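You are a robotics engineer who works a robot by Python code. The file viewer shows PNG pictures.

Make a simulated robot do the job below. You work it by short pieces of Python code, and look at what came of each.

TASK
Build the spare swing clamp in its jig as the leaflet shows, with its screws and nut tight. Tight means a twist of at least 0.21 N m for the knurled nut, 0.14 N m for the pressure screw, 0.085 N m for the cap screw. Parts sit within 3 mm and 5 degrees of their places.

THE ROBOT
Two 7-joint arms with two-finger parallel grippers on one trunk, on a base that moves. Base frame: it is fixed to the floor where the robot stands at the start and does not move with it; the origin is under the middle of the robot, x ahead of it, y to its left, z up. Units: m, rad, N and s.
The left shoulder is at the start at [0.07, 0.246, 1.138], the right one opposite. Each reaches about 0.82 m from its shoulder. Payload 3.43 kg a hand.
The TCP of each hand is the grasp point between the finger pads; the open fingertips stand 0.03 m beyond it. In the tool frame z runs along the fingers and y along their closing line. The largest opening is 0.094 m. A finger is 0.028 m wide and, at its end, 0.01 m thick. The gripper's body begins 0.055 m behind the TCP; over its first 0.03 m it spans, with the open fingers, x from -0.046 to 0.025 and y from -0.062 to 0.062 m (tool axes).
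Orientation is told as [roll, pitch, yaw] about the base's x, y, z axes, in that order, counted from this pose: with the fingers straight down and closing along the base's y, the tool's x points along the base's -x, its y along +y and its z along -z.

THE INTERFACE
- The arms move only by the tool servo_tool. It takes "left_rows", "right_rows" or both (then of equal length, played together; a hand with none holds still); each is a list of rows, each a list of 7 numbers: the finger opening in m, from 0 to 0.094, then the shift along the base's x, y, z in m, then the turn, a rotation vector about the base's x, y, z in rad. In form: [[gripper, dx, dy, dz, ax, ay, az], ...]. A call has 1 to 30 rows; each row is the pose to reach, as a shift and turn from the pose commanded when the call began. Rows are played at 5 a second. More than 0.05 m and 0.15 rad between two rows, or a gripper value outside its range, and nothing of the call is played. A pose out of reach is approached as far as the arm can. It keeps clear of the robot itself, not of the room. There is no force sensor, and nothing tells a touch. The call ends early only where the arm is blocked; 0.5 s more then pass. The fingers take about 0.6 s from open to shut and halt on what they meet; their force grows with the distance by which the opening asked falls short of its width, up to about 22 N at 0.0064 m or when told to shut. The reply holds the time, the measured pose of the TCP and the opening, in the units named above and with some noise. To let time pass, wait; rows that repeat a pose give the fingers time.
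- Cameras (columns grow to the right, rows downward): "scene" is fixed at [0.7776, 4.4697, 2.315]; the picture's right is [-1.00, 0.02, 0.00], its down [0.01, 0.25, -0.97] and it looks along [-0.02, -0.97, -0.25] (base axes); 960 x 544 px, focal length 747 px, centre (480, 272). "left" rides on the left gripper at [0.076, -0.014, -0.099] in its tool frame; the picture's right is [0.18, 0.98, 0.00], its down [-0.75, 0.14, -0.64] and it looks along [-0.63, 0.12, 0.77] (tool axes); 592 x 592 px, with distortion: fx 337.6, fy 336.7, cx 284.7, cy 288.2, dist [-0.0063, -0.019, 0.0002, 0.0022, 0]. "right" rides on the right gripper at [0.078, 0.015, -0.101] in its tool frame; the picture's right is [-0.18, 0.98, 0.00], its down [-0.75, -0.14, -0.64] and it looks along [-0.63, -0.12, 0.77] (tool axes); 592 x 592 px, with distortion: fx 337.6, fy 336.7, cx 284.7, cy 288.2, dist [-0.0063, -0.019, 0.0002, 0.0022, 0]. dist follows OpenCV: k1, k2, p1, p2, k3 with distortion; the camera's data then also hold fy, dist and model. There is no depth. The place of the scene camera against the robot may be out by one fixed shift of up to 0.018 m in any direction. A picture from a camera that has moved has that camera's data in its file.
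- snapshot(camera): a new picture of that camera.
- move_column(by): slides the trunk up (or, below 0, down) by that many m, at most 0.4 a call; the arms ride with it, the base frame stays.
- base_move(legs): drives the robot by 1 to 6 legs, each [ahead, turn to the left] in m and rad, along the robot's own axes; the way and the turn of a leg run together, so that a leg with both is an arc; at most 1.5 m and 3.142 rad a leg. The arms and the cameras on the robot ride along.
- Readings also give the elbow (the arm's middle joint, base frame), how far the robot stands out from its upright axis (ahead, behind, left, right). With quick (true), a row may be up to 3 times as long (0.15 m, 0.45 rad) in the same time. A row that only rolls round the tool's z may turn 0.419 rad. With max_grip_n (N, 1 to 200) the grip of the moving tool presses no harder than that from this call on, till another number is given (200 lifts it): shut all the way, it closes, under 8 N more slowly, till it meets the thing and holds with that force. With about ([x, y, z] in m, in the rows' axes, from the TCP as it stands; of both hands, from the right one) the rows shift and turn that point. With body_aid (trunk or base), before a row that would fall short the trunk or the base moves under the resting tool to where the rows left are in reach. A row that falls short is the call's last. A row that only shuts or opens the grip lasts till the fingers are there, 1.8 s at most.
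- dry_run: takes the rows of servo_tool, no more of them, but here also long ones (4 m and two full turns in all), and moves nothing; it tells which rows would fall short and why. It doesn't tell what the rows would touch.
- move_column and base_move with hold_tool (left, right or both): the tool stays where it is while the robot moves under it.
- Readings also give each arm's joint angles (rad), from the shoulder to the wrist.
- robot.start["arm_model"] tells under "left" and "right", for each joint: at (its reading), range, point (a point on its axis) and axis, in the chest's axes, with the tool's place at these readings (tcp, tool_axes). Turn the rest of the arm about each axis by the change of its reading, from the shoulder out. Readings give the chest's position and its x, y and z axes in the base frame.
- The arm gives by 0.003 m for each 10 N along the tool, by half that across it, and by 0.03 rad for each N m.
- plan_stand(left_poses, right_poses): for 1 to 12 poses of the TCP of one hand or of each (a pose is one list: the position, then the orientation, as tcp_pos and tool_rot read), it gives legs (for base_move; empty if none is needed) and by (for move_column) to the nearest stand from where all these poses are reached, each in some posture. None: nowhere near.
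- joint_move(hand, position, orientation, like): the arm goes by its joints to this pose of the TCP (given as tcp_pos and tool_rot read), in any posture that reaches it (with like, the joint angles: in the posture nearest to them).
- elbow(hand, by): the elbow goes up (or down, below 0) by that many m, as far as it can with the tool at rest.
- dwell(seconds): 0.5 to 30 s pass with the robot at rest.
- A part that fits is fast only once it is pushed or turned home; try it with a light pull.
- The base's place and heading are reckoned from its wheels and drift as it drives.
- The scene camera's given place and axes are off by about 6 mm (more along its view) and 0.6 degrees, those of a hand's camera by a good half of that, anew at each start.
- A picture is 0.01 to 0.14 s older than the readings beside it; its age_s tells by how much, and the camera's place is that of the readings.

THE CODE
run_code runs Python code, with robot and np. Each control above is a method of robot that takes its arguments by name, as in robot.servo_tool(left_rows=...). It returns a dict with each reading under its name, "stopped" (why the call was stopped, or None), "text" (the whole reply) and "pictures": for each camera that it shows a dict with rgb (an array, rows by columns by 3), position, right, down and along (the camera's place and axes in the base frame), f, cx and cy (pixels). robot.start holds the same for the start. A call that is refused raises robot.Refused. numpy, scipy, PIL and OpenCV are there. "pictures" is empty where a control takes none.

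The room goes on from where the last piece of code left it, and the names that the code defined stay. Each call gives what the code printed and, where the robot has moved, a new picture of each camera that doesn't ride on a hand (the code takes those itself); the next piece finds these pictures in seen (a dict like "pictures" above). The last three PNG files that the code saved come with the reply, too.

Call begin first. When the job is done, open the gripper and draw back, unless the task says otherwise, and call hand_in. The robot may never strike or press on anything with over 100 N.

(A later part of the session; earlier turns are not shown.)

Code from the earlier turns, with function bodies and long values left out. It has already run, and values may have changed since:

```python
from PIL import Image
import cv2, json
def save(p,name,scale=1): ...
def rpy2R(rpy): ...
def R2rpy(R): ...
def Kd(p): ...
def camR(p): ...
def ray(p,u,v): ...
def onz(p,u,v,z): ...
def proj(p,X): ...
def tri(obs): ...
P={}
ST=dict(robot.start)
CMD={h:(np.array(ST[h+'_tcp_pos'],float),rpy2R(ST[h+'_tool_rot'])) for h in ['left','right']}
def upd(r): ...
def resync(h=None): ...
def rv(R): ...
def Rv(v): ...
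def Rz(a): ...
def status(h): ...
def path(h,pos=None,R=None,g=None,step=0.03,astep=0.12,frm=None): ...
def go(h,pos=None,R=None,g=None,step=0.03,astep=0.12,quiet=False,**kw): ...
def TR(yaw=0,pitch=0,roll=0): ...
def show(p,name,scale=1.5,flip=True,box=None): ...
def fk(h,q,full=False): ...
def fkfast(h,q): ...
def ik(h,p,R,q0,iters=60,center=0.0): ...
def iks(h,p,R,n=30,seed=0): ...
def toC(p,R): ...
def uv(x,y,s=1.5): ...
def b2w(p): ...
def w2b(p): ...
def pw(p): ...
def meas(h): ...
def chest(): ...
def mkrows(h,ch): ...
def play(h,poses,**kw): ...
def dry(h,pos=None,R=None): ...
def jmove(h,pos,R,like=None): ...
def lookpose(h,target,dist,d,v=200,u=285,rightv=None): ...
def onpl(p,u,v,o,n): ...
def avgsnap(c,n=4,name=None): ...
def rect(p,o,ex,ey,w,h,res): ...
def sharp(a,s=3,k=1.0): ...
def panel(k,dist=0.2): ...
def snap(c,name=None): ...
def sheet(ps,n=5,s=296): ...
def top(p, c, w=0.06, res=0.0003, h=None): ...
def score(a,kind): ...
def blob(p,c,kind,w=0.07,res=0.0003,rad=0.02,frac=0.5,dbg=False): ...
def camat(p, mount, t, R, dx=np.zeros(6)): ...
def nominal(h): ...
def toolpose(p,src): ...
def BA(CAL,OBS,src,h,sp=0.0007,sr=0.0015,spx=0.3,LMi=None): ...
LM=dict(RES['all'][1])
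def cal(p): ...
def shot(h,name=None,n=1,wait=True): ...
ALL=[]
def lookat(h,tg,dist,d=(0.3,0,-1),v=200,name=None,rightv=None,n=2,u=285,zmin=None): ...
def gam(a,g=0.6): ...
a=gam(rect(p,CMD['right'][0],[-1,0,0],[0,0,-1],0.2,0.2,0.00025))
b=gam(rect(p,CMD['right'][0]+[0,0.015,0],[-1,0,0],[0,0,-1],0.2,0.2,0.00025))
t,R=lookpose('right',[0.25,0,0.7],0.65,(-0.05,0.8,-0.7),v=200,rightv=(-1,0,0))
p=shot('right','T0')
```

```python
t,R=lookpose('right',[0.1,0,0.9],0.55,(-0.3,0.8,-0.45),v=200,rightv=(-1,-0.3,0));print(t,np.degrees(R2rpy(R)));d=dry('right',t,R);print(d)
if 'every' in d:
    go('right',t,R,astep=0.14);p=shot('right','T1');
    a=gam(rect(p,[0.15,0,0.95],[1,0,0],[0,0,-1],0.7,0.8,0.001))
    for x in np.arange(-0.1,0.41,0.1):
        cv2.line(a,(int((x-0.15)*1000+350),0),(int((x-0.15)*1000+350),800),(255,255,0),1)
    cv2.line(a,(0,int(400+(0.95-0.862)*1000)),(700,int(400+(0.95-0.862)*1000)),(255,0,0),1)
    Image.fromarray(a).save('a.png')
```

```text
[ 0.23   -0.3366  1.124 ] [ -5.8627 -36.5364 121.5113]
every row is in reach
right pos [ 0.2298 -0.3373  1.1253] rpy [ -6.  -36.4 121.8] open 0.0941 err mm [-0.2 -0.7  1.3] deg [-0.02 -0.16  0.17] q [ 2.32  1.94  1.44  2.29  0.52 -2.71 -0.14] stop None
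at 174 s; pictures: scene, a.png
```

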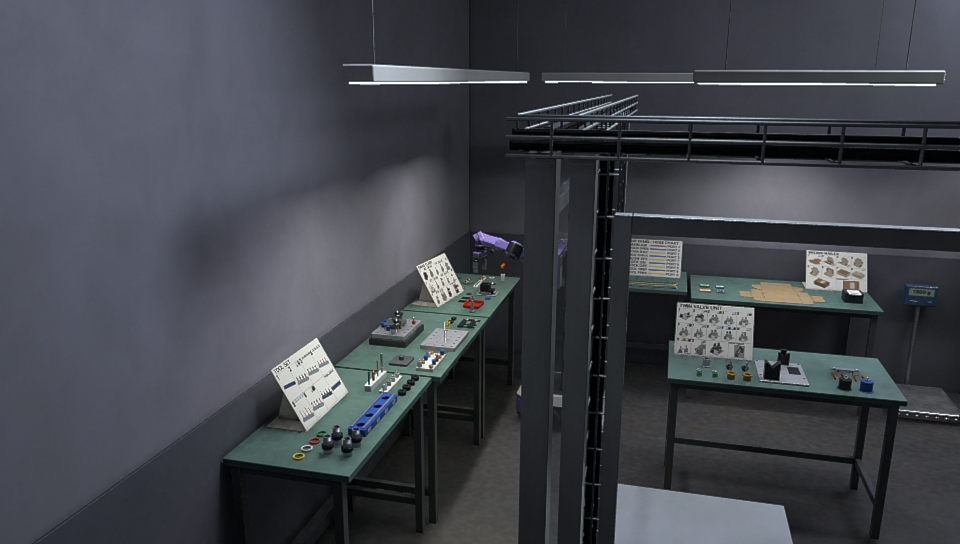

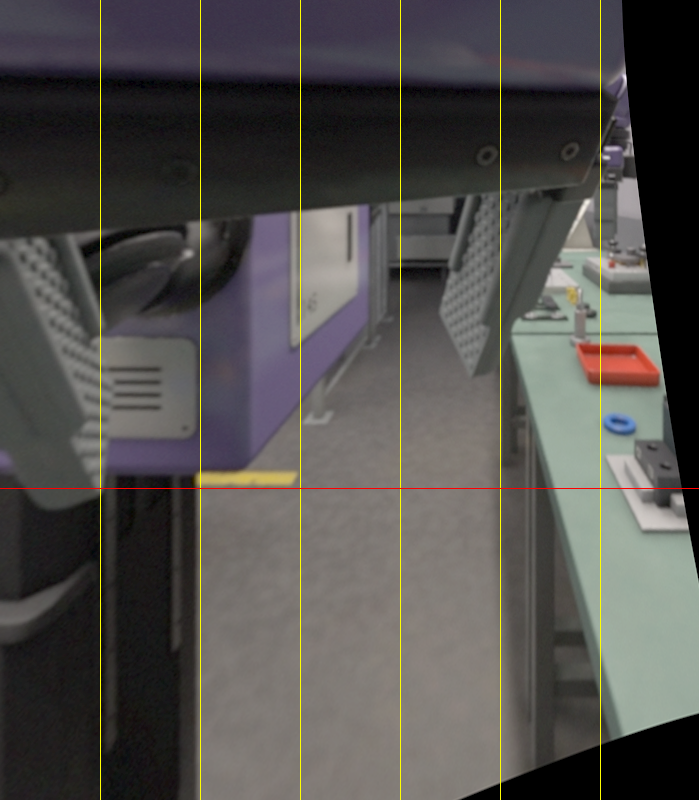

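```python
go('right',[0.33,-0.33,1.1],TR(60),quiet=True,astep=0.14)
go('right',[0.42,-0.27,1.1],TR(0),astep=0.14)
go('left',[0.38,0.28,1.1],TR(0),astep=0.14)
r=upd(robot.base_move(legs=[[0.22,0]]));print(r['stopped'],chest());resync();status('right');status('left')
p=lookat('right',[0.75,-0.25,0.865],0.36,(0.35,0,-1),v=170,name='N0');status('right');show(p,'a.png',1.8)
```

```text
right pos [ 0.4192 -0.2693  1.0996] rpy [-0.2  0.3 -0.3] open 0.0941 err mm [-0.8  0.7 -0.4] deg [-0.17  0.29 -0.27] q [ 2.22  1.14  1.3   2.02 -0.42 -2.18  1.63] stop None
left pos [0.3791 0.2798 1.0995] rpy [ 0.2 -0.2  0. ] open 0.0941 err mm [-0.9 -0.2 -0.5] deg [ 0.17 -0.23  0.01] q [ 2.7   1.24  0.85  2.19 -0.39 -2.1   1.58] stop None
None (array([ 0.2169, -0.0019,  1.1382]), array([[ 0.9998,  0.0145, -0.0021],
       [-0.0146,  0.9999,  0.    ],
       [ 0.0021,  0.    ,  1.    ]]))
right pos [ 0.6348 -0.2737  1.1006] rpy [-0.1 -0.2 -0.2] open 0.0941 err mm [0. 0. 0.] deg [0. 0. 0.] q [ 2.22  1.14  1.3   2.02 -0.43 -2.18  1.63] stop None
left pos [0.5968 0.2755 1.1011] rpy [ 0.2 -0.2 -0.2] open 0.0941 err mm [0. 0. 0.] deg [0. 0. 0.] q [ 2.7   1.24  0.85  2.18 -0.39 -2.1   1.58] stop None
right pos [ 0.7123 -0.2524  1.1016] rpy [-0.2  1.7 10.6] open 0.0941 err mm [2.4 0.1 0. ] deg [-0.4   0.26  0.21] q [ 2.09  0.9   1.35  1.7  -0.46 -2.17  1.35] stop None
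at 184 s; pictures: scene, a.png
```

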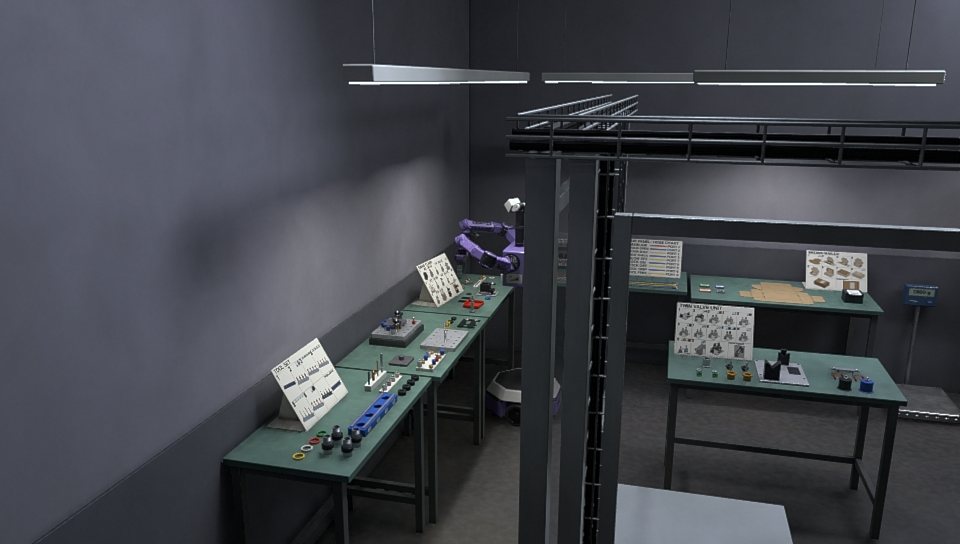

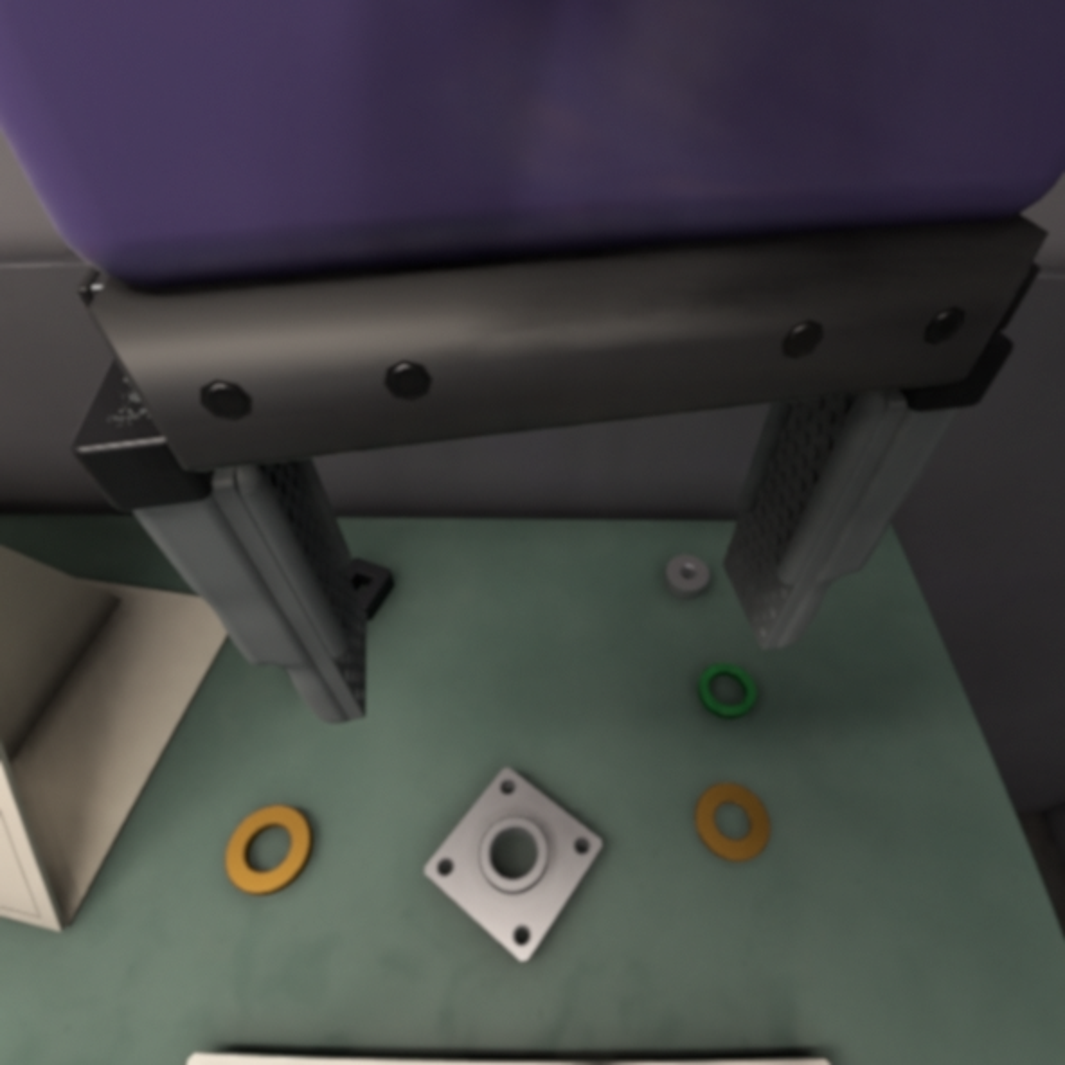

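```python
HIST={'left':[],'right':[]}
def resync(h=None):
    for k in ([h] if h else ['left','right']): CMD[k]=meas(k);HIST[k]=[]
def shot(h,name=None,n=1,wait=True,free=True):
    if wait: upd(robot.dwell(seconds=0.5))
    p=snap(h)
    if n>1:p['rgb']=np.mean([p['rgb'].astype(np.float32)]+[snap(h)['rgb'].astype(np.float32) for i in range(n-1)],0).round().astype(np.uint8)
    if free:
        t,R=toolpose(p,'two');c,Rc=CMD[h];HIST[h].append(np.r_[t-c,rv(R@Rc.T)]);HIST[h]=HIST[h][-12:]
    p['bias']=np.mean(HIST[h],0) if HIST[h] else np.zeros(6)
    p['cmd']=(p['cmd'][0]+p['bias'][:3],Rv(p['bias'][3:])@p['cmd'][1]) if free else toolpose(p,'two')
    p=cal(p);ALL.append(p)
    if name:P[name]=p
    return p
def rebias(h):
    if not HIST[h]:return
    b=np.mean(HIST[h],0);print('rebias',h,(b*1000).round(1),len(HIST[h]),(np.std(HIST[h],0)*1000).round(1))
    CMD[h]=(CMD[h][0]+b[:3],Rv(b[3:])@CMD[h][1]);HIST[h]=[x-b for x in HIST[h]]
V={}
for nm,tg,d,rv_ in [('a',[0.83,-0.34,0.866],(0.1,0,-1),None),('b',[0.83,-0.34,0.866],(0.9,0,-1),None),('c',[0.76,-0.33,0.866],(0.,0,-1),None),('d',[0.72,-0.22,0.866],(0.05,0,-1),None),('e',[0.72,-0.2,0.866],(0.9,0,-1),None),('f',[0.84,-0.14,0.866],(0.15,0.1,-1),None),('g',[0.84,-0.14,0.866],(0.3,0.8,-1),(-1,0.3,0))]:
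    t,R=lookpose('right',tg,0.24,d,v=130,rightv=rv_);print(nm,t,np.degrees(R2rpy(R)))
    p=lookat('right',tg,0.24,d,v=130,rightv=rv_)
    if p:V[nm]=p
rebias('right')
Image.fromarray(sheet(list(V.values()),3,500)).save('a.png')
```

```text
a [ 0.8703 -0.3426  0.9919] [ 1.5946  8.9631 10.5502]
b [ 0.788  -0.3426  0.9913] [ -5.3692 -26.6782  11.6779]
c [ 0.8126 -0.3326  0.9872] [ 2.6733 14.5753 10.7705]
d [ 0.7665 -0.2226  0.9897] [ 2.1271 11.7627 10.646 ]
e [ 0.678  -0.2026  0.9913] [ -5.3692 -26.6782  11.6779]
f [ 0.8742 -0.1545  0.9929] [ 6.5816  5.1073 11.8626]
g [ 0.8263 -0.1762  0.9924] [ -7.0874 -24.8003  84.0746]
rebias right [ 2.6 -0.1  0.4 -1.6  1.4 -0.4] 7 [0.5 0.2 0.7 2.5 3.1 1.2]
at 202 s; pictures: scene, a.png
```

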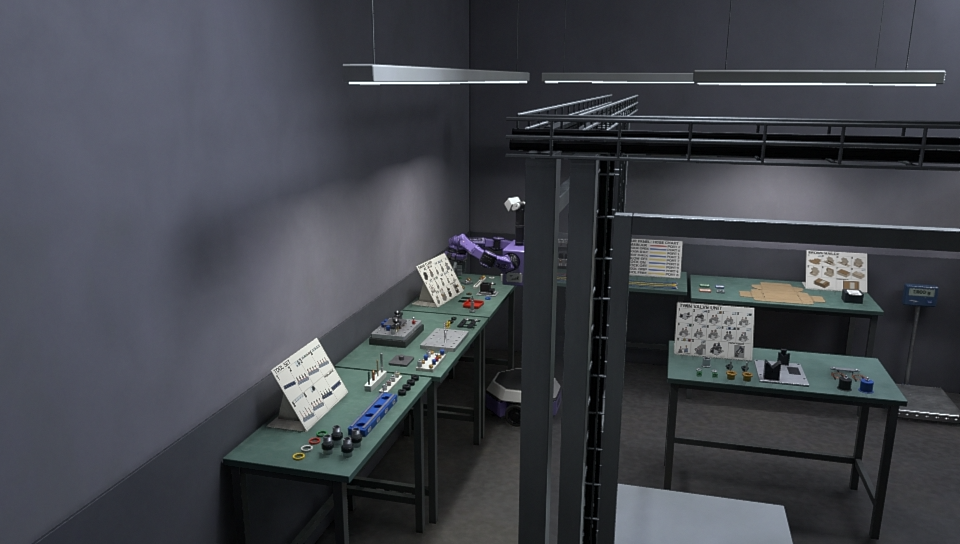

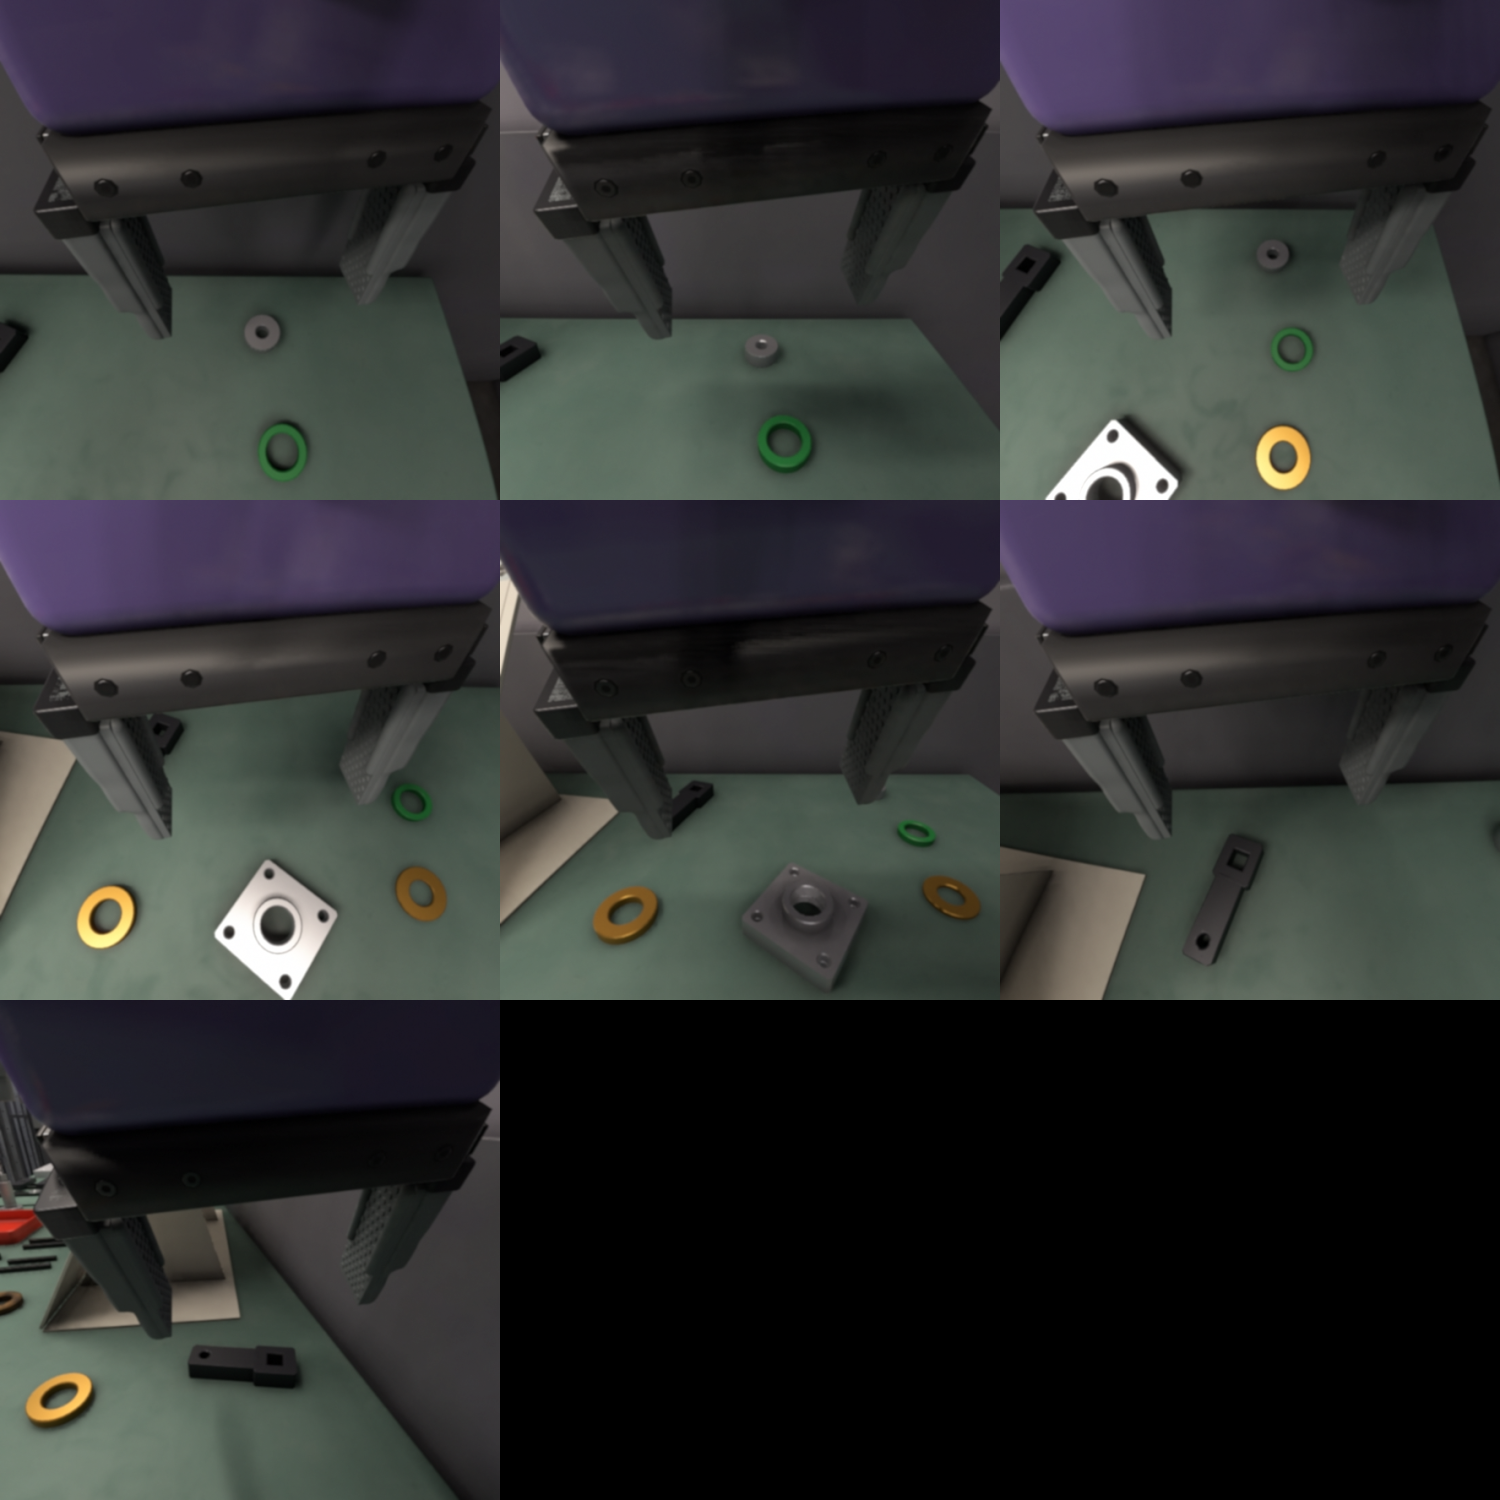

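```python
def shot(h,name=None,n=1,wait=True,free=True):
    if wait: upd(robot.dwell(seconds=0.5))
    p=snap(h)
    if n>1:p['rgb']=np.mean([p['rgb'].astype(np.float32)]+[snap(h)['rgb'].astype(np.float32) for i in range(n-1)],0).round().astype(np.uint8)
    if free:
        t,R=toolpose(p,'two');c,Rc=CMD[h];HIST[h].append(np.r_[t-c,rv(Rc.T@R)]);HIST[h]=HIST[h][-12:]
    b=np.mean(HIST[h],0) if HIST[h] else np.zeros(6);p['cmd0']=p['cmd']
    p['cmd']=(p['cmd'][0]+b[:3],p['cmd'][1]@Rv(b[3:])) if free else toolpose(p,'two')
    p=cal(p);ALL.append(p)
    if name:P[name]=p
    return p
def rebias(h):
    if not HIST[h]:return
    b=np.mean(HIST[h],0);print('rebias',h,(b*1000).round(1),len(HIST[h]),(np.std(HIST[h],0)*1000).round(1))
    CMD[h]=(CMD[h][0]+b[:3],CMD[h][1]@Rv(b[3:]));HIST[h]=[x-b for x in HIST[h]]
HIST['right']=[]
def locate(ps,c,kind,rad=0.022,w=0.07):
    obs=[];ds=[]
    for p in ps:
        o=blob(p,c,kind,w=w+0.01,rad=rad)
        if o:o=blob(p,o[0],kind,w=w,rad=rad)
        if o:obs.append((p,*proj(p,o[0])[0]));ds.append(round(float(o[1])*1000,1))
    X,e=tri(obs);return X,e,ds
print('green',locate([V[k] for k in 'abcde'],LM['green'],'green'),LM['green'])
print('thin',locate([V[k] for k in 'cde'],LM['thin'],'brass'),LM['thin'])
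print('thick',locate([V[k] for k in 'deg'],LM['thick'],'brass'),LM['thick'])
print('nut',locate([V[k] for k in 'abc'],[0.87,-0.34,0.868],'grey',rad=0.016))
def grid(a,res,step=0.01):
    a=a.copy();n,m=a.shape[:2];k=step/res
    for i in range(-20,21):
        x=int(round(m/2+i*k));y=int(round(n/2+i*k))
        if 0<=x<m:a[:8,x]=255;a[-8:,x]=255;a[n//2-3:n//2+3,x]=(255,255,0)
        if 0<=y<n:a[y,:8]=255;a[y,-8:]=255;a[y-0,m//2-3:m//2+3]=(255,255,0)
    return a
def tv(p,c,w=0.06,res=0.00015,g=0.6,h=None): return grid(gam(top(p,c,w,res,h),g),res)
Image.fromarray(np.vstack([np.hstack([tv(V['a'],[0.87,-0.34,0.874]),tv(V['b'],[0.87,-0.34,0.874]),tv(V['c'],LM['green']+[0,0,0.002]),tv(V['b'],LM['green']+[0,0,0.002])]),
np.hstack([tv(V['c'],LM['thin']),tv(V['e'],LM['thin']),tv(V['d'],LM['thick']+[0,0,0.001]),tv(V['e'],LM['thick']+[0,0,0.001])])])).save('a.png')
Image.fromarray(np.vstack([np.hstack([tv(V['f'],[0.85,-0.125,0.874],0.12,0.0002),tv(V['g'],[0.85,-0.125,0.874],0.12,0.0002)]),np.hstack([tv(V['d'],[0.7,-0.225,0.875],0.12,0.0002),tv(V['e'],[0.7,-0.225,0.875],0.12,0.0002)])])).save('b.png')
```

```text
green (array([ 0.7918, -0.3566,  0.8662]), [[0.9, 0.2], [-1.3, 0.4], [0.3, -0.3], [0.0, 0.1], [-0.1, -0.2]], [33.9, 34.9, 34.0, 35.1, 37.9]) [ 0.7924 -0.3549  0.8669]
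thin (array([ 0.7182, -0.3476,  0.8629]), [[0.4, 0.3], [-0.3, -0.1], [-0.1, -0.2]], [38.9, 39.2, 40.2]) [ 0.7188 -0.3459  0.8632]
thick (array([ 0.7031, -0.1073,  0.8673]), [[0.6, -0.3], [0.1, 0.6], [0.1, -0.9]], [41.7, 42.9, 42.1]) [ 0.7035 -0.1058  0.8664]
nut (array([ 0.8755, -0.3429,  0.8673]), [[0.6, 0.3], [-1.1, 0.2], [0.6, -0.4]], [30.9, 35.3, 31.6])
at 202 s; pictures: a.png, b.png
```

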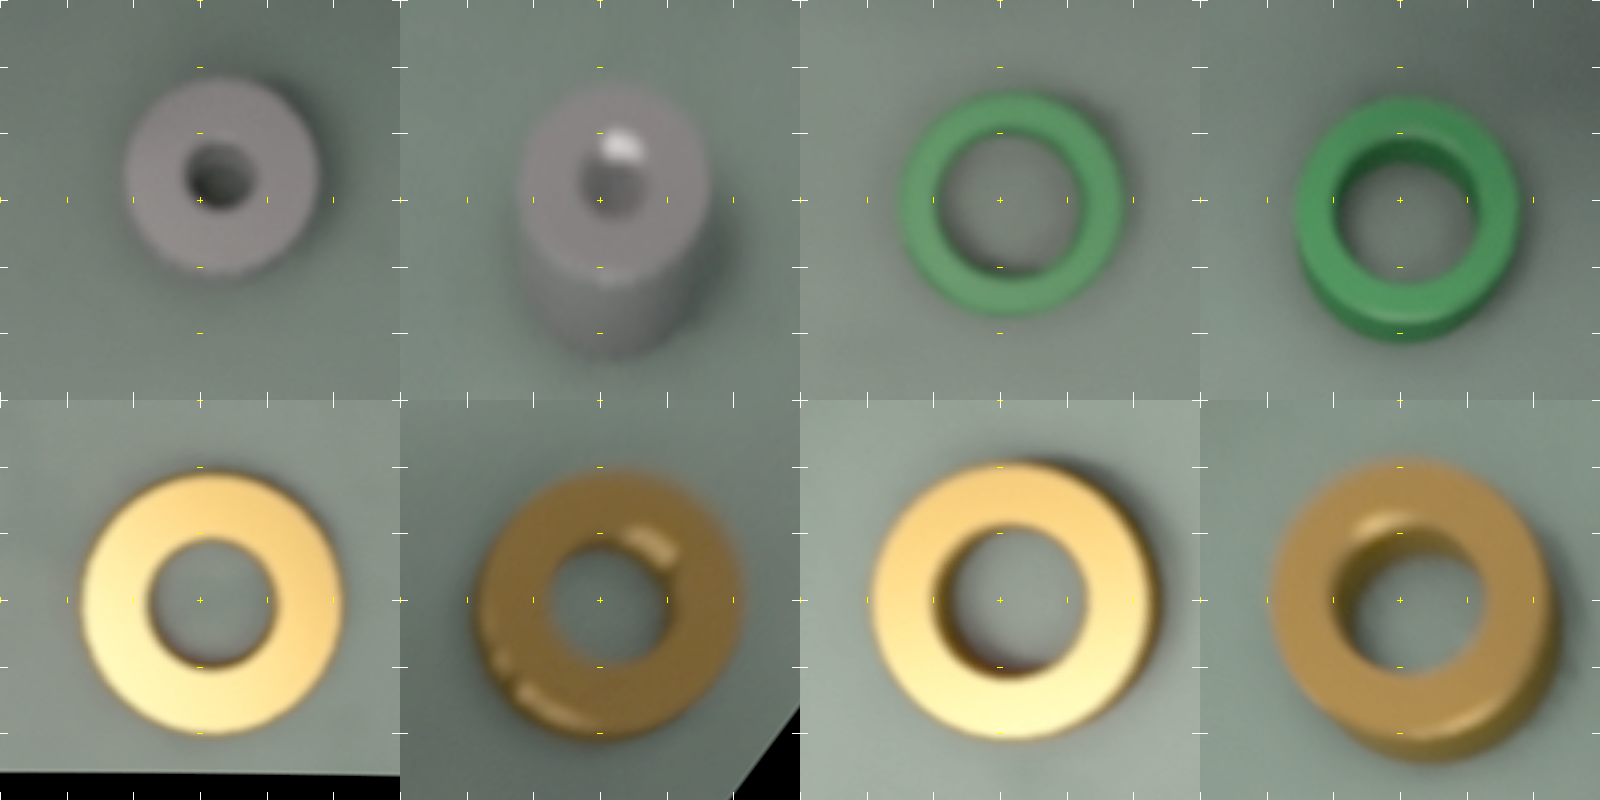

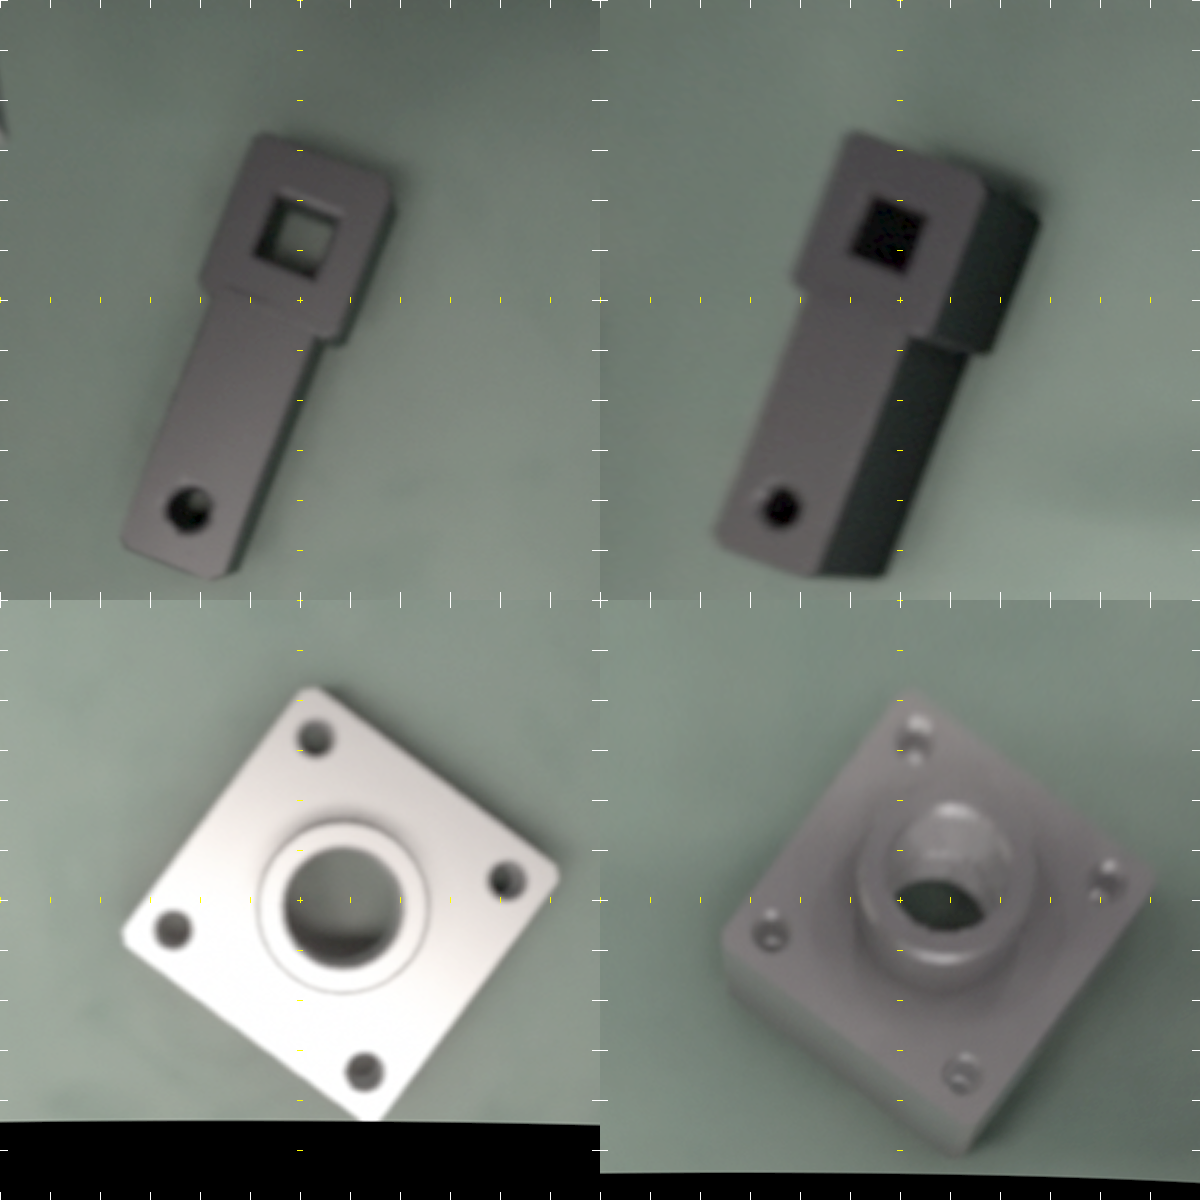

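```python
TZ=0.862
def circ(c,r,n=48,R=np.eye(3)):
    t=np.linspace(0,2*np.pi,n+1);return np.array(c)+r*np.c_[np.cos(t),np.sin(t),0*t]@R.T
def view(p,c,half=70,scale=5,curves=(),g=0.7,flip=True,cols=None):
    u,v=proj(p,c)[0];x0=int(round(u))-half;y0=int(round(v))-half
    M=np.array([[scale,0,-x0*scale],[0,scale,-y0*scale]],float);N=2*half*scale
    a=cv2.warpAffine(gam(p['rgb'],g),M,(N,N),flags=cv2.INTER_CUBIC)
    for i,cv_ in enumerate(curves):
        q=(proj(p,cv_)-[x0,y0])*scale
        col=(cols[i] if cols else [(255,0,0),(0,255,255),(255,255,0),(255,0,255)][i%4])
        if len(q)>8:
            for w in q[::2]: cv2.circle(a,(int(w[0]*16),int(w[1]*16)),18,col,-1,cv2.LINE_AA,4)
        else: cv2.polylines(a,[(q*16).astype(np.int32)],False,col,1,cv2.LINE_AA,4)
    return np.ascontiguousarray(a[::-1,::-1]) if flip else a
def sv(name,*ims,n=None):
    ims=list(ims);n=n or len(ims);H=max(i.shape[0] for i in ims);W=max(i.shape[1] for i in ims)
    ims=[np.pad(i,((0,H-i.shape[0]),(0,W-i.shape[1]),(0,0))) for i in ims]
    while len(ims)%n:ims.append(np.zeros_like(ims[0]))
    Image.fromarray(np.vstack([np.hstack(ims[i:i+n]) for i in range(0,len(ims),n)])).save(name)
def grip(h,g,force=None,n=1):
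    kw={} if force is None else {'max_grip_n':force}
    r=play(h,[(g,*CMD[h])]*n,**kw);return ST[h+'_opening']
go('right',[0.8,-0.25,1.02],TR(0),quiet=True,astep=0.14)
NUT=np.array([0.8742,-0.3432,TZ])
print(dry('right',NUT+[0,0,0.032],TR(0)))
go('right',NUT+[0,0,0.06],TR(0),g=0.05)
p=shot('right');t,R=p['tool']
sv('a.png',view(p,NUT+[0,0,0.012],100,4,[circ(NUT+[0,0,0.012],0.0148),circ(NUT,0.0148),circ(t+[0,0,-0.03],0.025)]))
```

```text
every row is in reach
right pos [ 0.8734 -0.3438  0.9214] rpy [0.1 0.2 0. ] open 0.0499 err mm [-0.8 -0.6 -0.6] deg [0.06 0.17 0.01] q [ 1.62  0.57  1.34  0.81 -0.86 -1.75  0.75] stop None
at 207 s; pictures: scene, a.png
```

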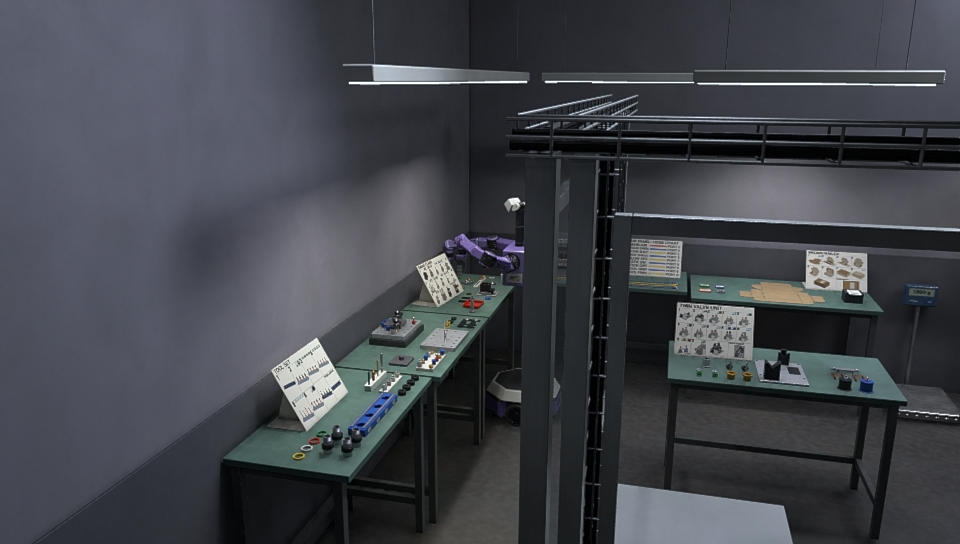

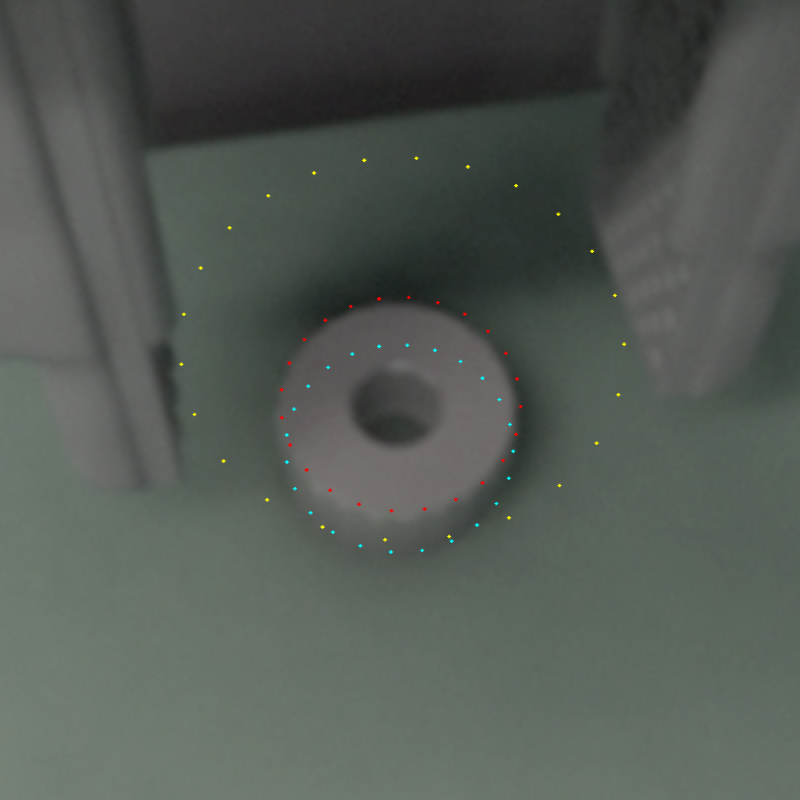

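```python
NUT=np.array([0.8736,-0.3428,TZ])
go('right',NUT+[0,0,0.032],step=0.01)
print(grip('right',0.0,force=12))
go('right',NUT+[0,0,0.09],step=0.015)
p=shot('right');t,R=p['tool']
def tl(p,x): t,R=p['tool'];return t+R@np.array(x,float)
def tcirc(p,x,r): return circ(tl(p,x),r,R=p['tool'][1])
sv('a.png',view(p,tl(p,[0,0,0.025]),80,5,[tcirc(p,[0,0,0.02],0.0148),tcirc(p,[0,0,0.032],0.0148)]))
```

```text
right pos [ 0.873  -0.3435  0.8922] rpy [-0.1  0.1  0. ] open 0.0499 err mm [-0.6 -0.7 -1.8] deg [-0.06  0.11  0.01] q [ 1.57  0.56  1.35  0.79 -0.9  -1.7   0.72] stop None
0.0295
right pos [ 0.8744 -0.3434  0.9512] rpy [-0.1  0.2  0. ] open 0.0295 err mm [ 0.8 -0.6 -0.8] deg [-0.06  0.17  0.01] q [ 1.68  0.57  1.32  0.82 -0.8  -1.82  0.78] stop None
at 211 s; pictures: scene, a.png
```

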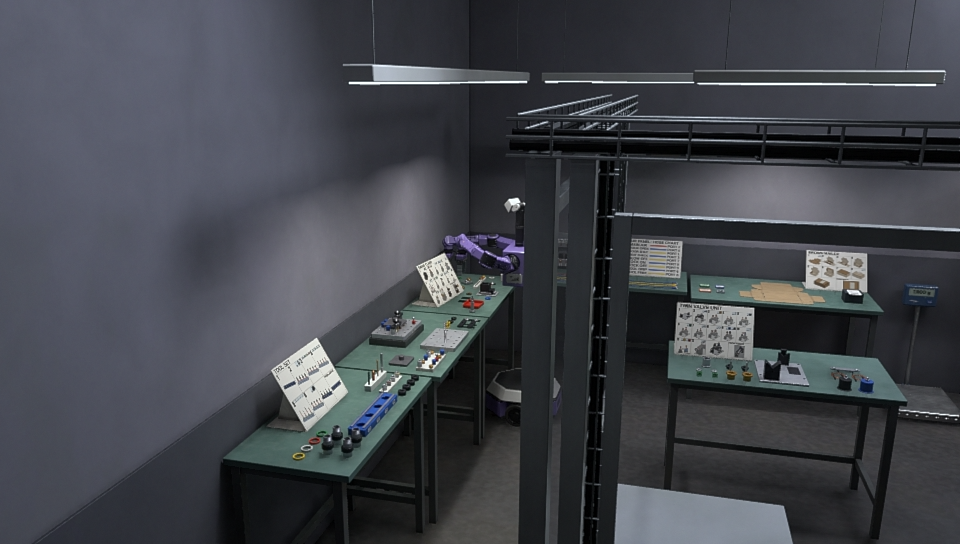

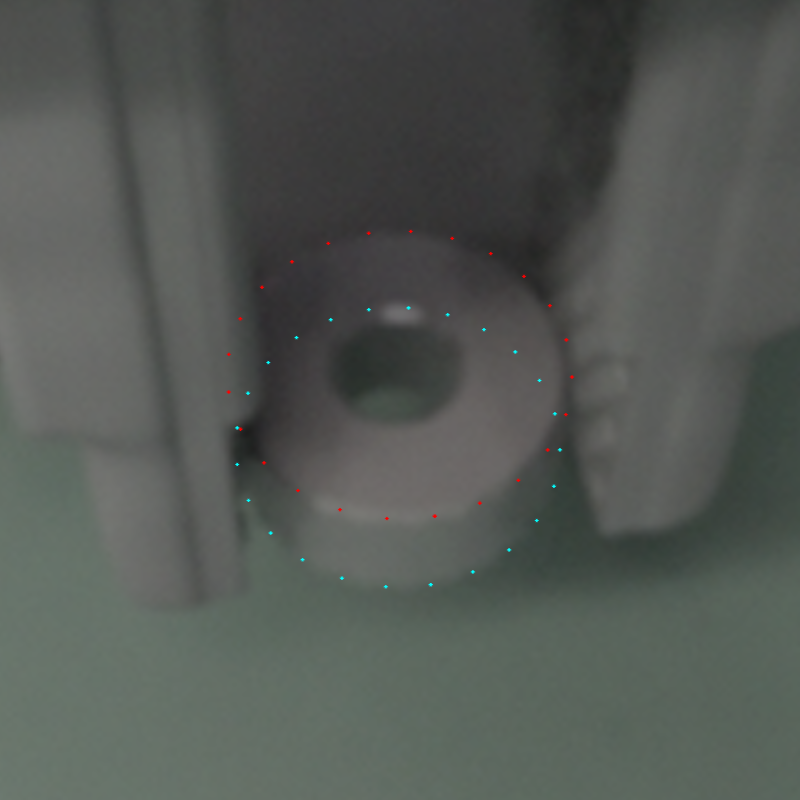

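```python
NUT2=np.array([0.645,-0.43,TZ])
go('right',NUT2+[0,0,0.09],quiet=True);go('right',NUT2+[0,0,0.04],step=0.02,quiet=True);go('right',NUT2+[0,0,0.0318],step=0.004)
grip('right',0.05);go('right',NUT2+[0,0,0.08],step=0.02,quiet=True)
p=shot('right');a=view(p,NUT2+[0,0,0.012],80,5,[circ(NUT2+[0,0,0.012],0.0148),circ(NUT2,0.0148)])
GRN=np.array([0.7918,-0.3564,TZ])
go('right',GRN+[0,0,0.08],quiet=True);go('right',GRN+[0,0,0.055],g=0.052,quiet=True)
p=shot('right');b=view(p,GRN+[0,0,0.006],80,5,[circ(GRN+[0,0,0.007],0.017),circ(GRN,0.017)])
print(blob(p,GRN+[0,0,0.0035],'green'))
sv('a.png',a,b);rebias('right')
```

```text
right pos [ 0.6454 -0.4314  0.8936] rpy [-0.1  0.2  0. ] open 0.0295 err mm [ 0.4 -1.4 -0.2] deg [-0.06  0.17  0.01] q [ 1.81  1.49  1.16  1.92 -1.1  -1.69  0.93] stop None
(array([ 0.7922, -0.3569,  0.8655]), np.float64(0.03480606214475594))
rebias right [ 0.2 -0.4 -0.1  0.1  2.5 -0.5] 4 [0.7 0.4 0.4 0.3 0.4 0.2]
at 221 s; pictures: scene, a.png
```

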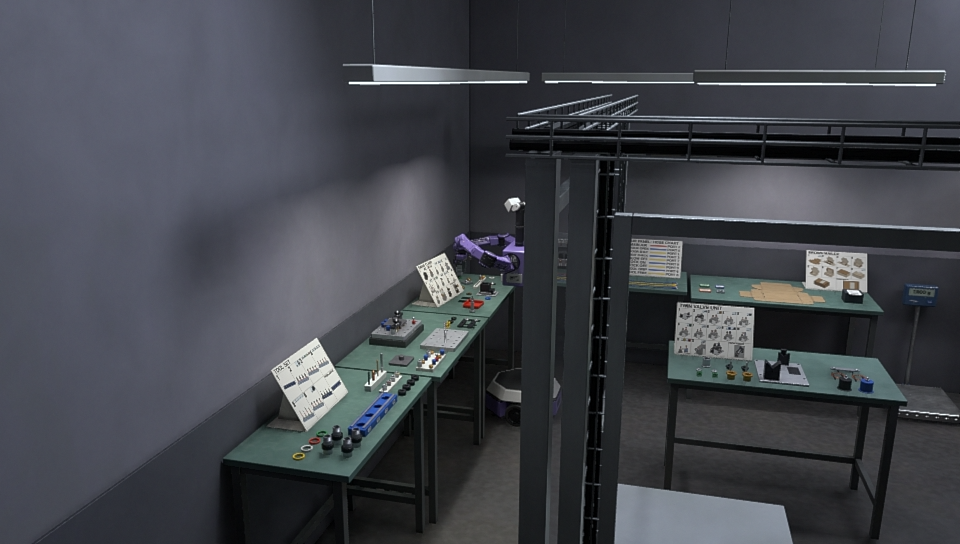

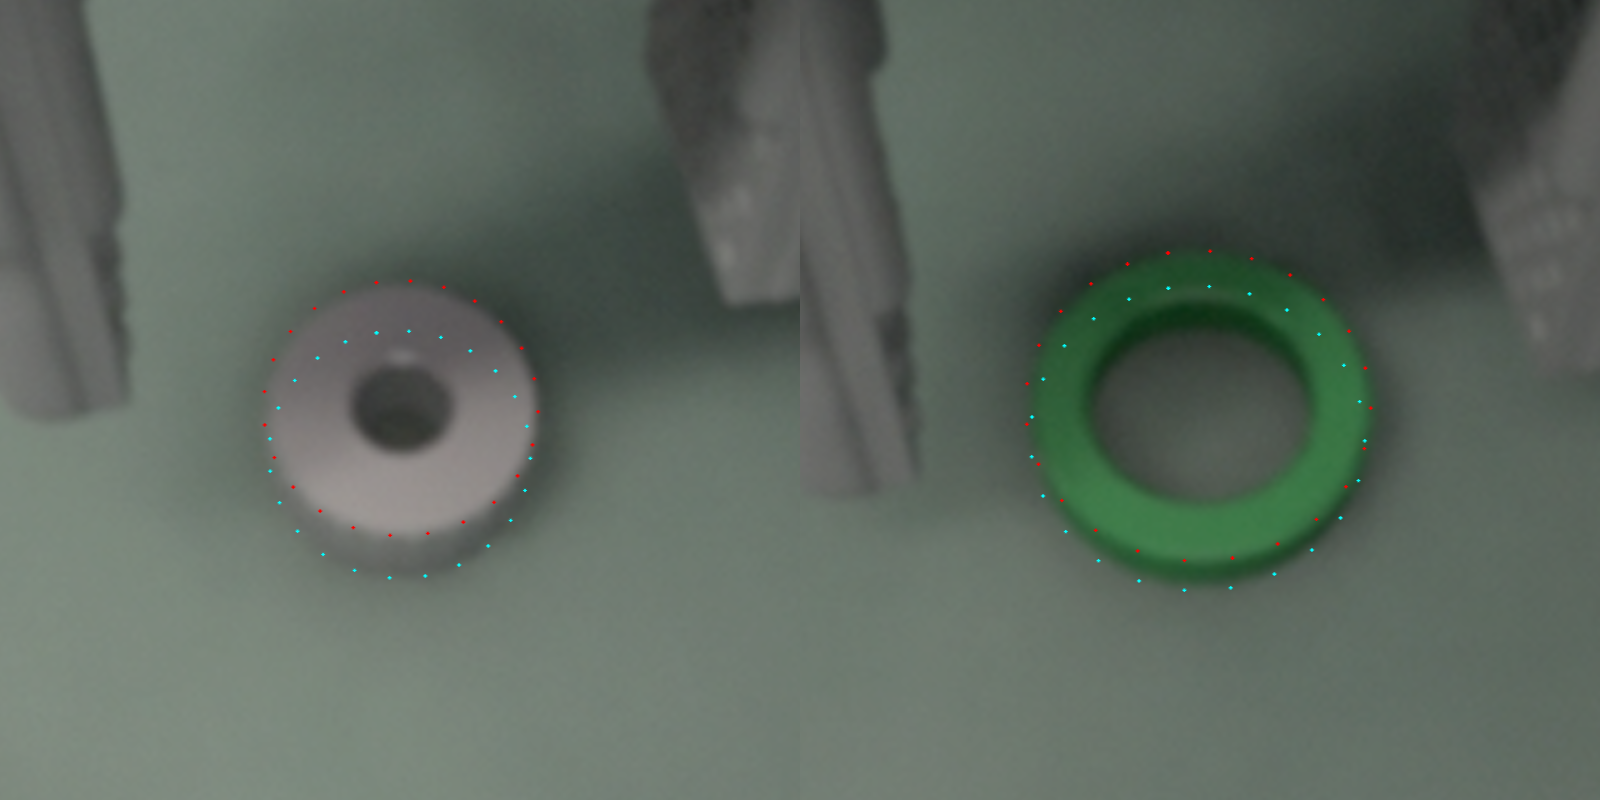

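```python
GRN=np.array([0.7920,-0.3566,TZ]);GRN2=np.array([0.705,-0.435,TZ])
go('right',GRN+[0,0,0.036],TR(0),step=0.01,quiet=True);go('right',GRN+[0,0,0.031],step=0.003)
print(grip('right',0.0,force=10))
go('right',GRN+[0,0,0.07],step=0.015,quiet=True)
p=shot('right');a=view(p,tl(p,[0,0,0.025]),80,5,[tcirc(p,[0,0,0.025],0.017),tcirc(p,[0,0,0.031],0.017)])
if ST['right_opening']>0.025:
    go('right',GRN2+[0,0,0.07],quiet=True);go('right',GRN2+[0,0,0.038],step=0.015,quiet=True);go('right',GRN2+[0,0,0.031],step=0.004)
    grip('right',0.05);go('right',GRN2+[0,0,0.09],step=0.02,quiet=True)
    p=shot('right');b=view(p,GRN2,80,5,[circ(GRN2+[0,0,0.006],0.017),circ(GRN2,0.017)])
    sv('a.png',a,b)
    AH=np.array([0.8625,-0.1243,0.876]);AS=np.array([0.808,-0.1028,0.876]);ad=(AH-AS)/np.linalg.norm(AH-AS);ay=np.degrees(np.arctan2(ad[1],ad[0]));print(ay)
    AG=AH-ad*0.03
    go('right',[AG[0],AG[1]-0.05,0.97],TR(ay),quiet=True);go('right',[AG[0],AG[1],0.935],g=0.045)
    p=shot('right');sv('b.png',tv(p,AG,0.12,0.00015))
else: sv('a.png',a)
```

```text
right pos [ 0.7912 -0.3563  0.8932] rpy [0.1 0.1 0. ] open 0.0522 err mm [-0.8  0.3  0.2] deg [0.06 0.11 0.01] q [ 1.65  0.92  1.29  1.37 -0.99 -1.63  0.91] stop None
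0.0336
right pos [ 0.7042 -0.434   0.8933] rpy [-0.2  0.2  0. ] open 0.0336 err mm [-0.8  1.   0.3] deg [-0.23  0.17  0.01] q [ 1.73  1.29  1.22  1.68 -1.06 -1.64  0.86] stop None
-21.529006881839116
right pos [ 0.834  -0.1122  0.9364] rpy [ -0.2  -0.3 -21.4] open 0.045 err mm [-0.6  1.1  1.4] deg [-0.32 -0.18  0.17] q [ 1.74  0.29  1.22  1.09 -0.79 -1.66  1.6 ] stop None
at 236 s; pictures: scene, a.png, b.png
```

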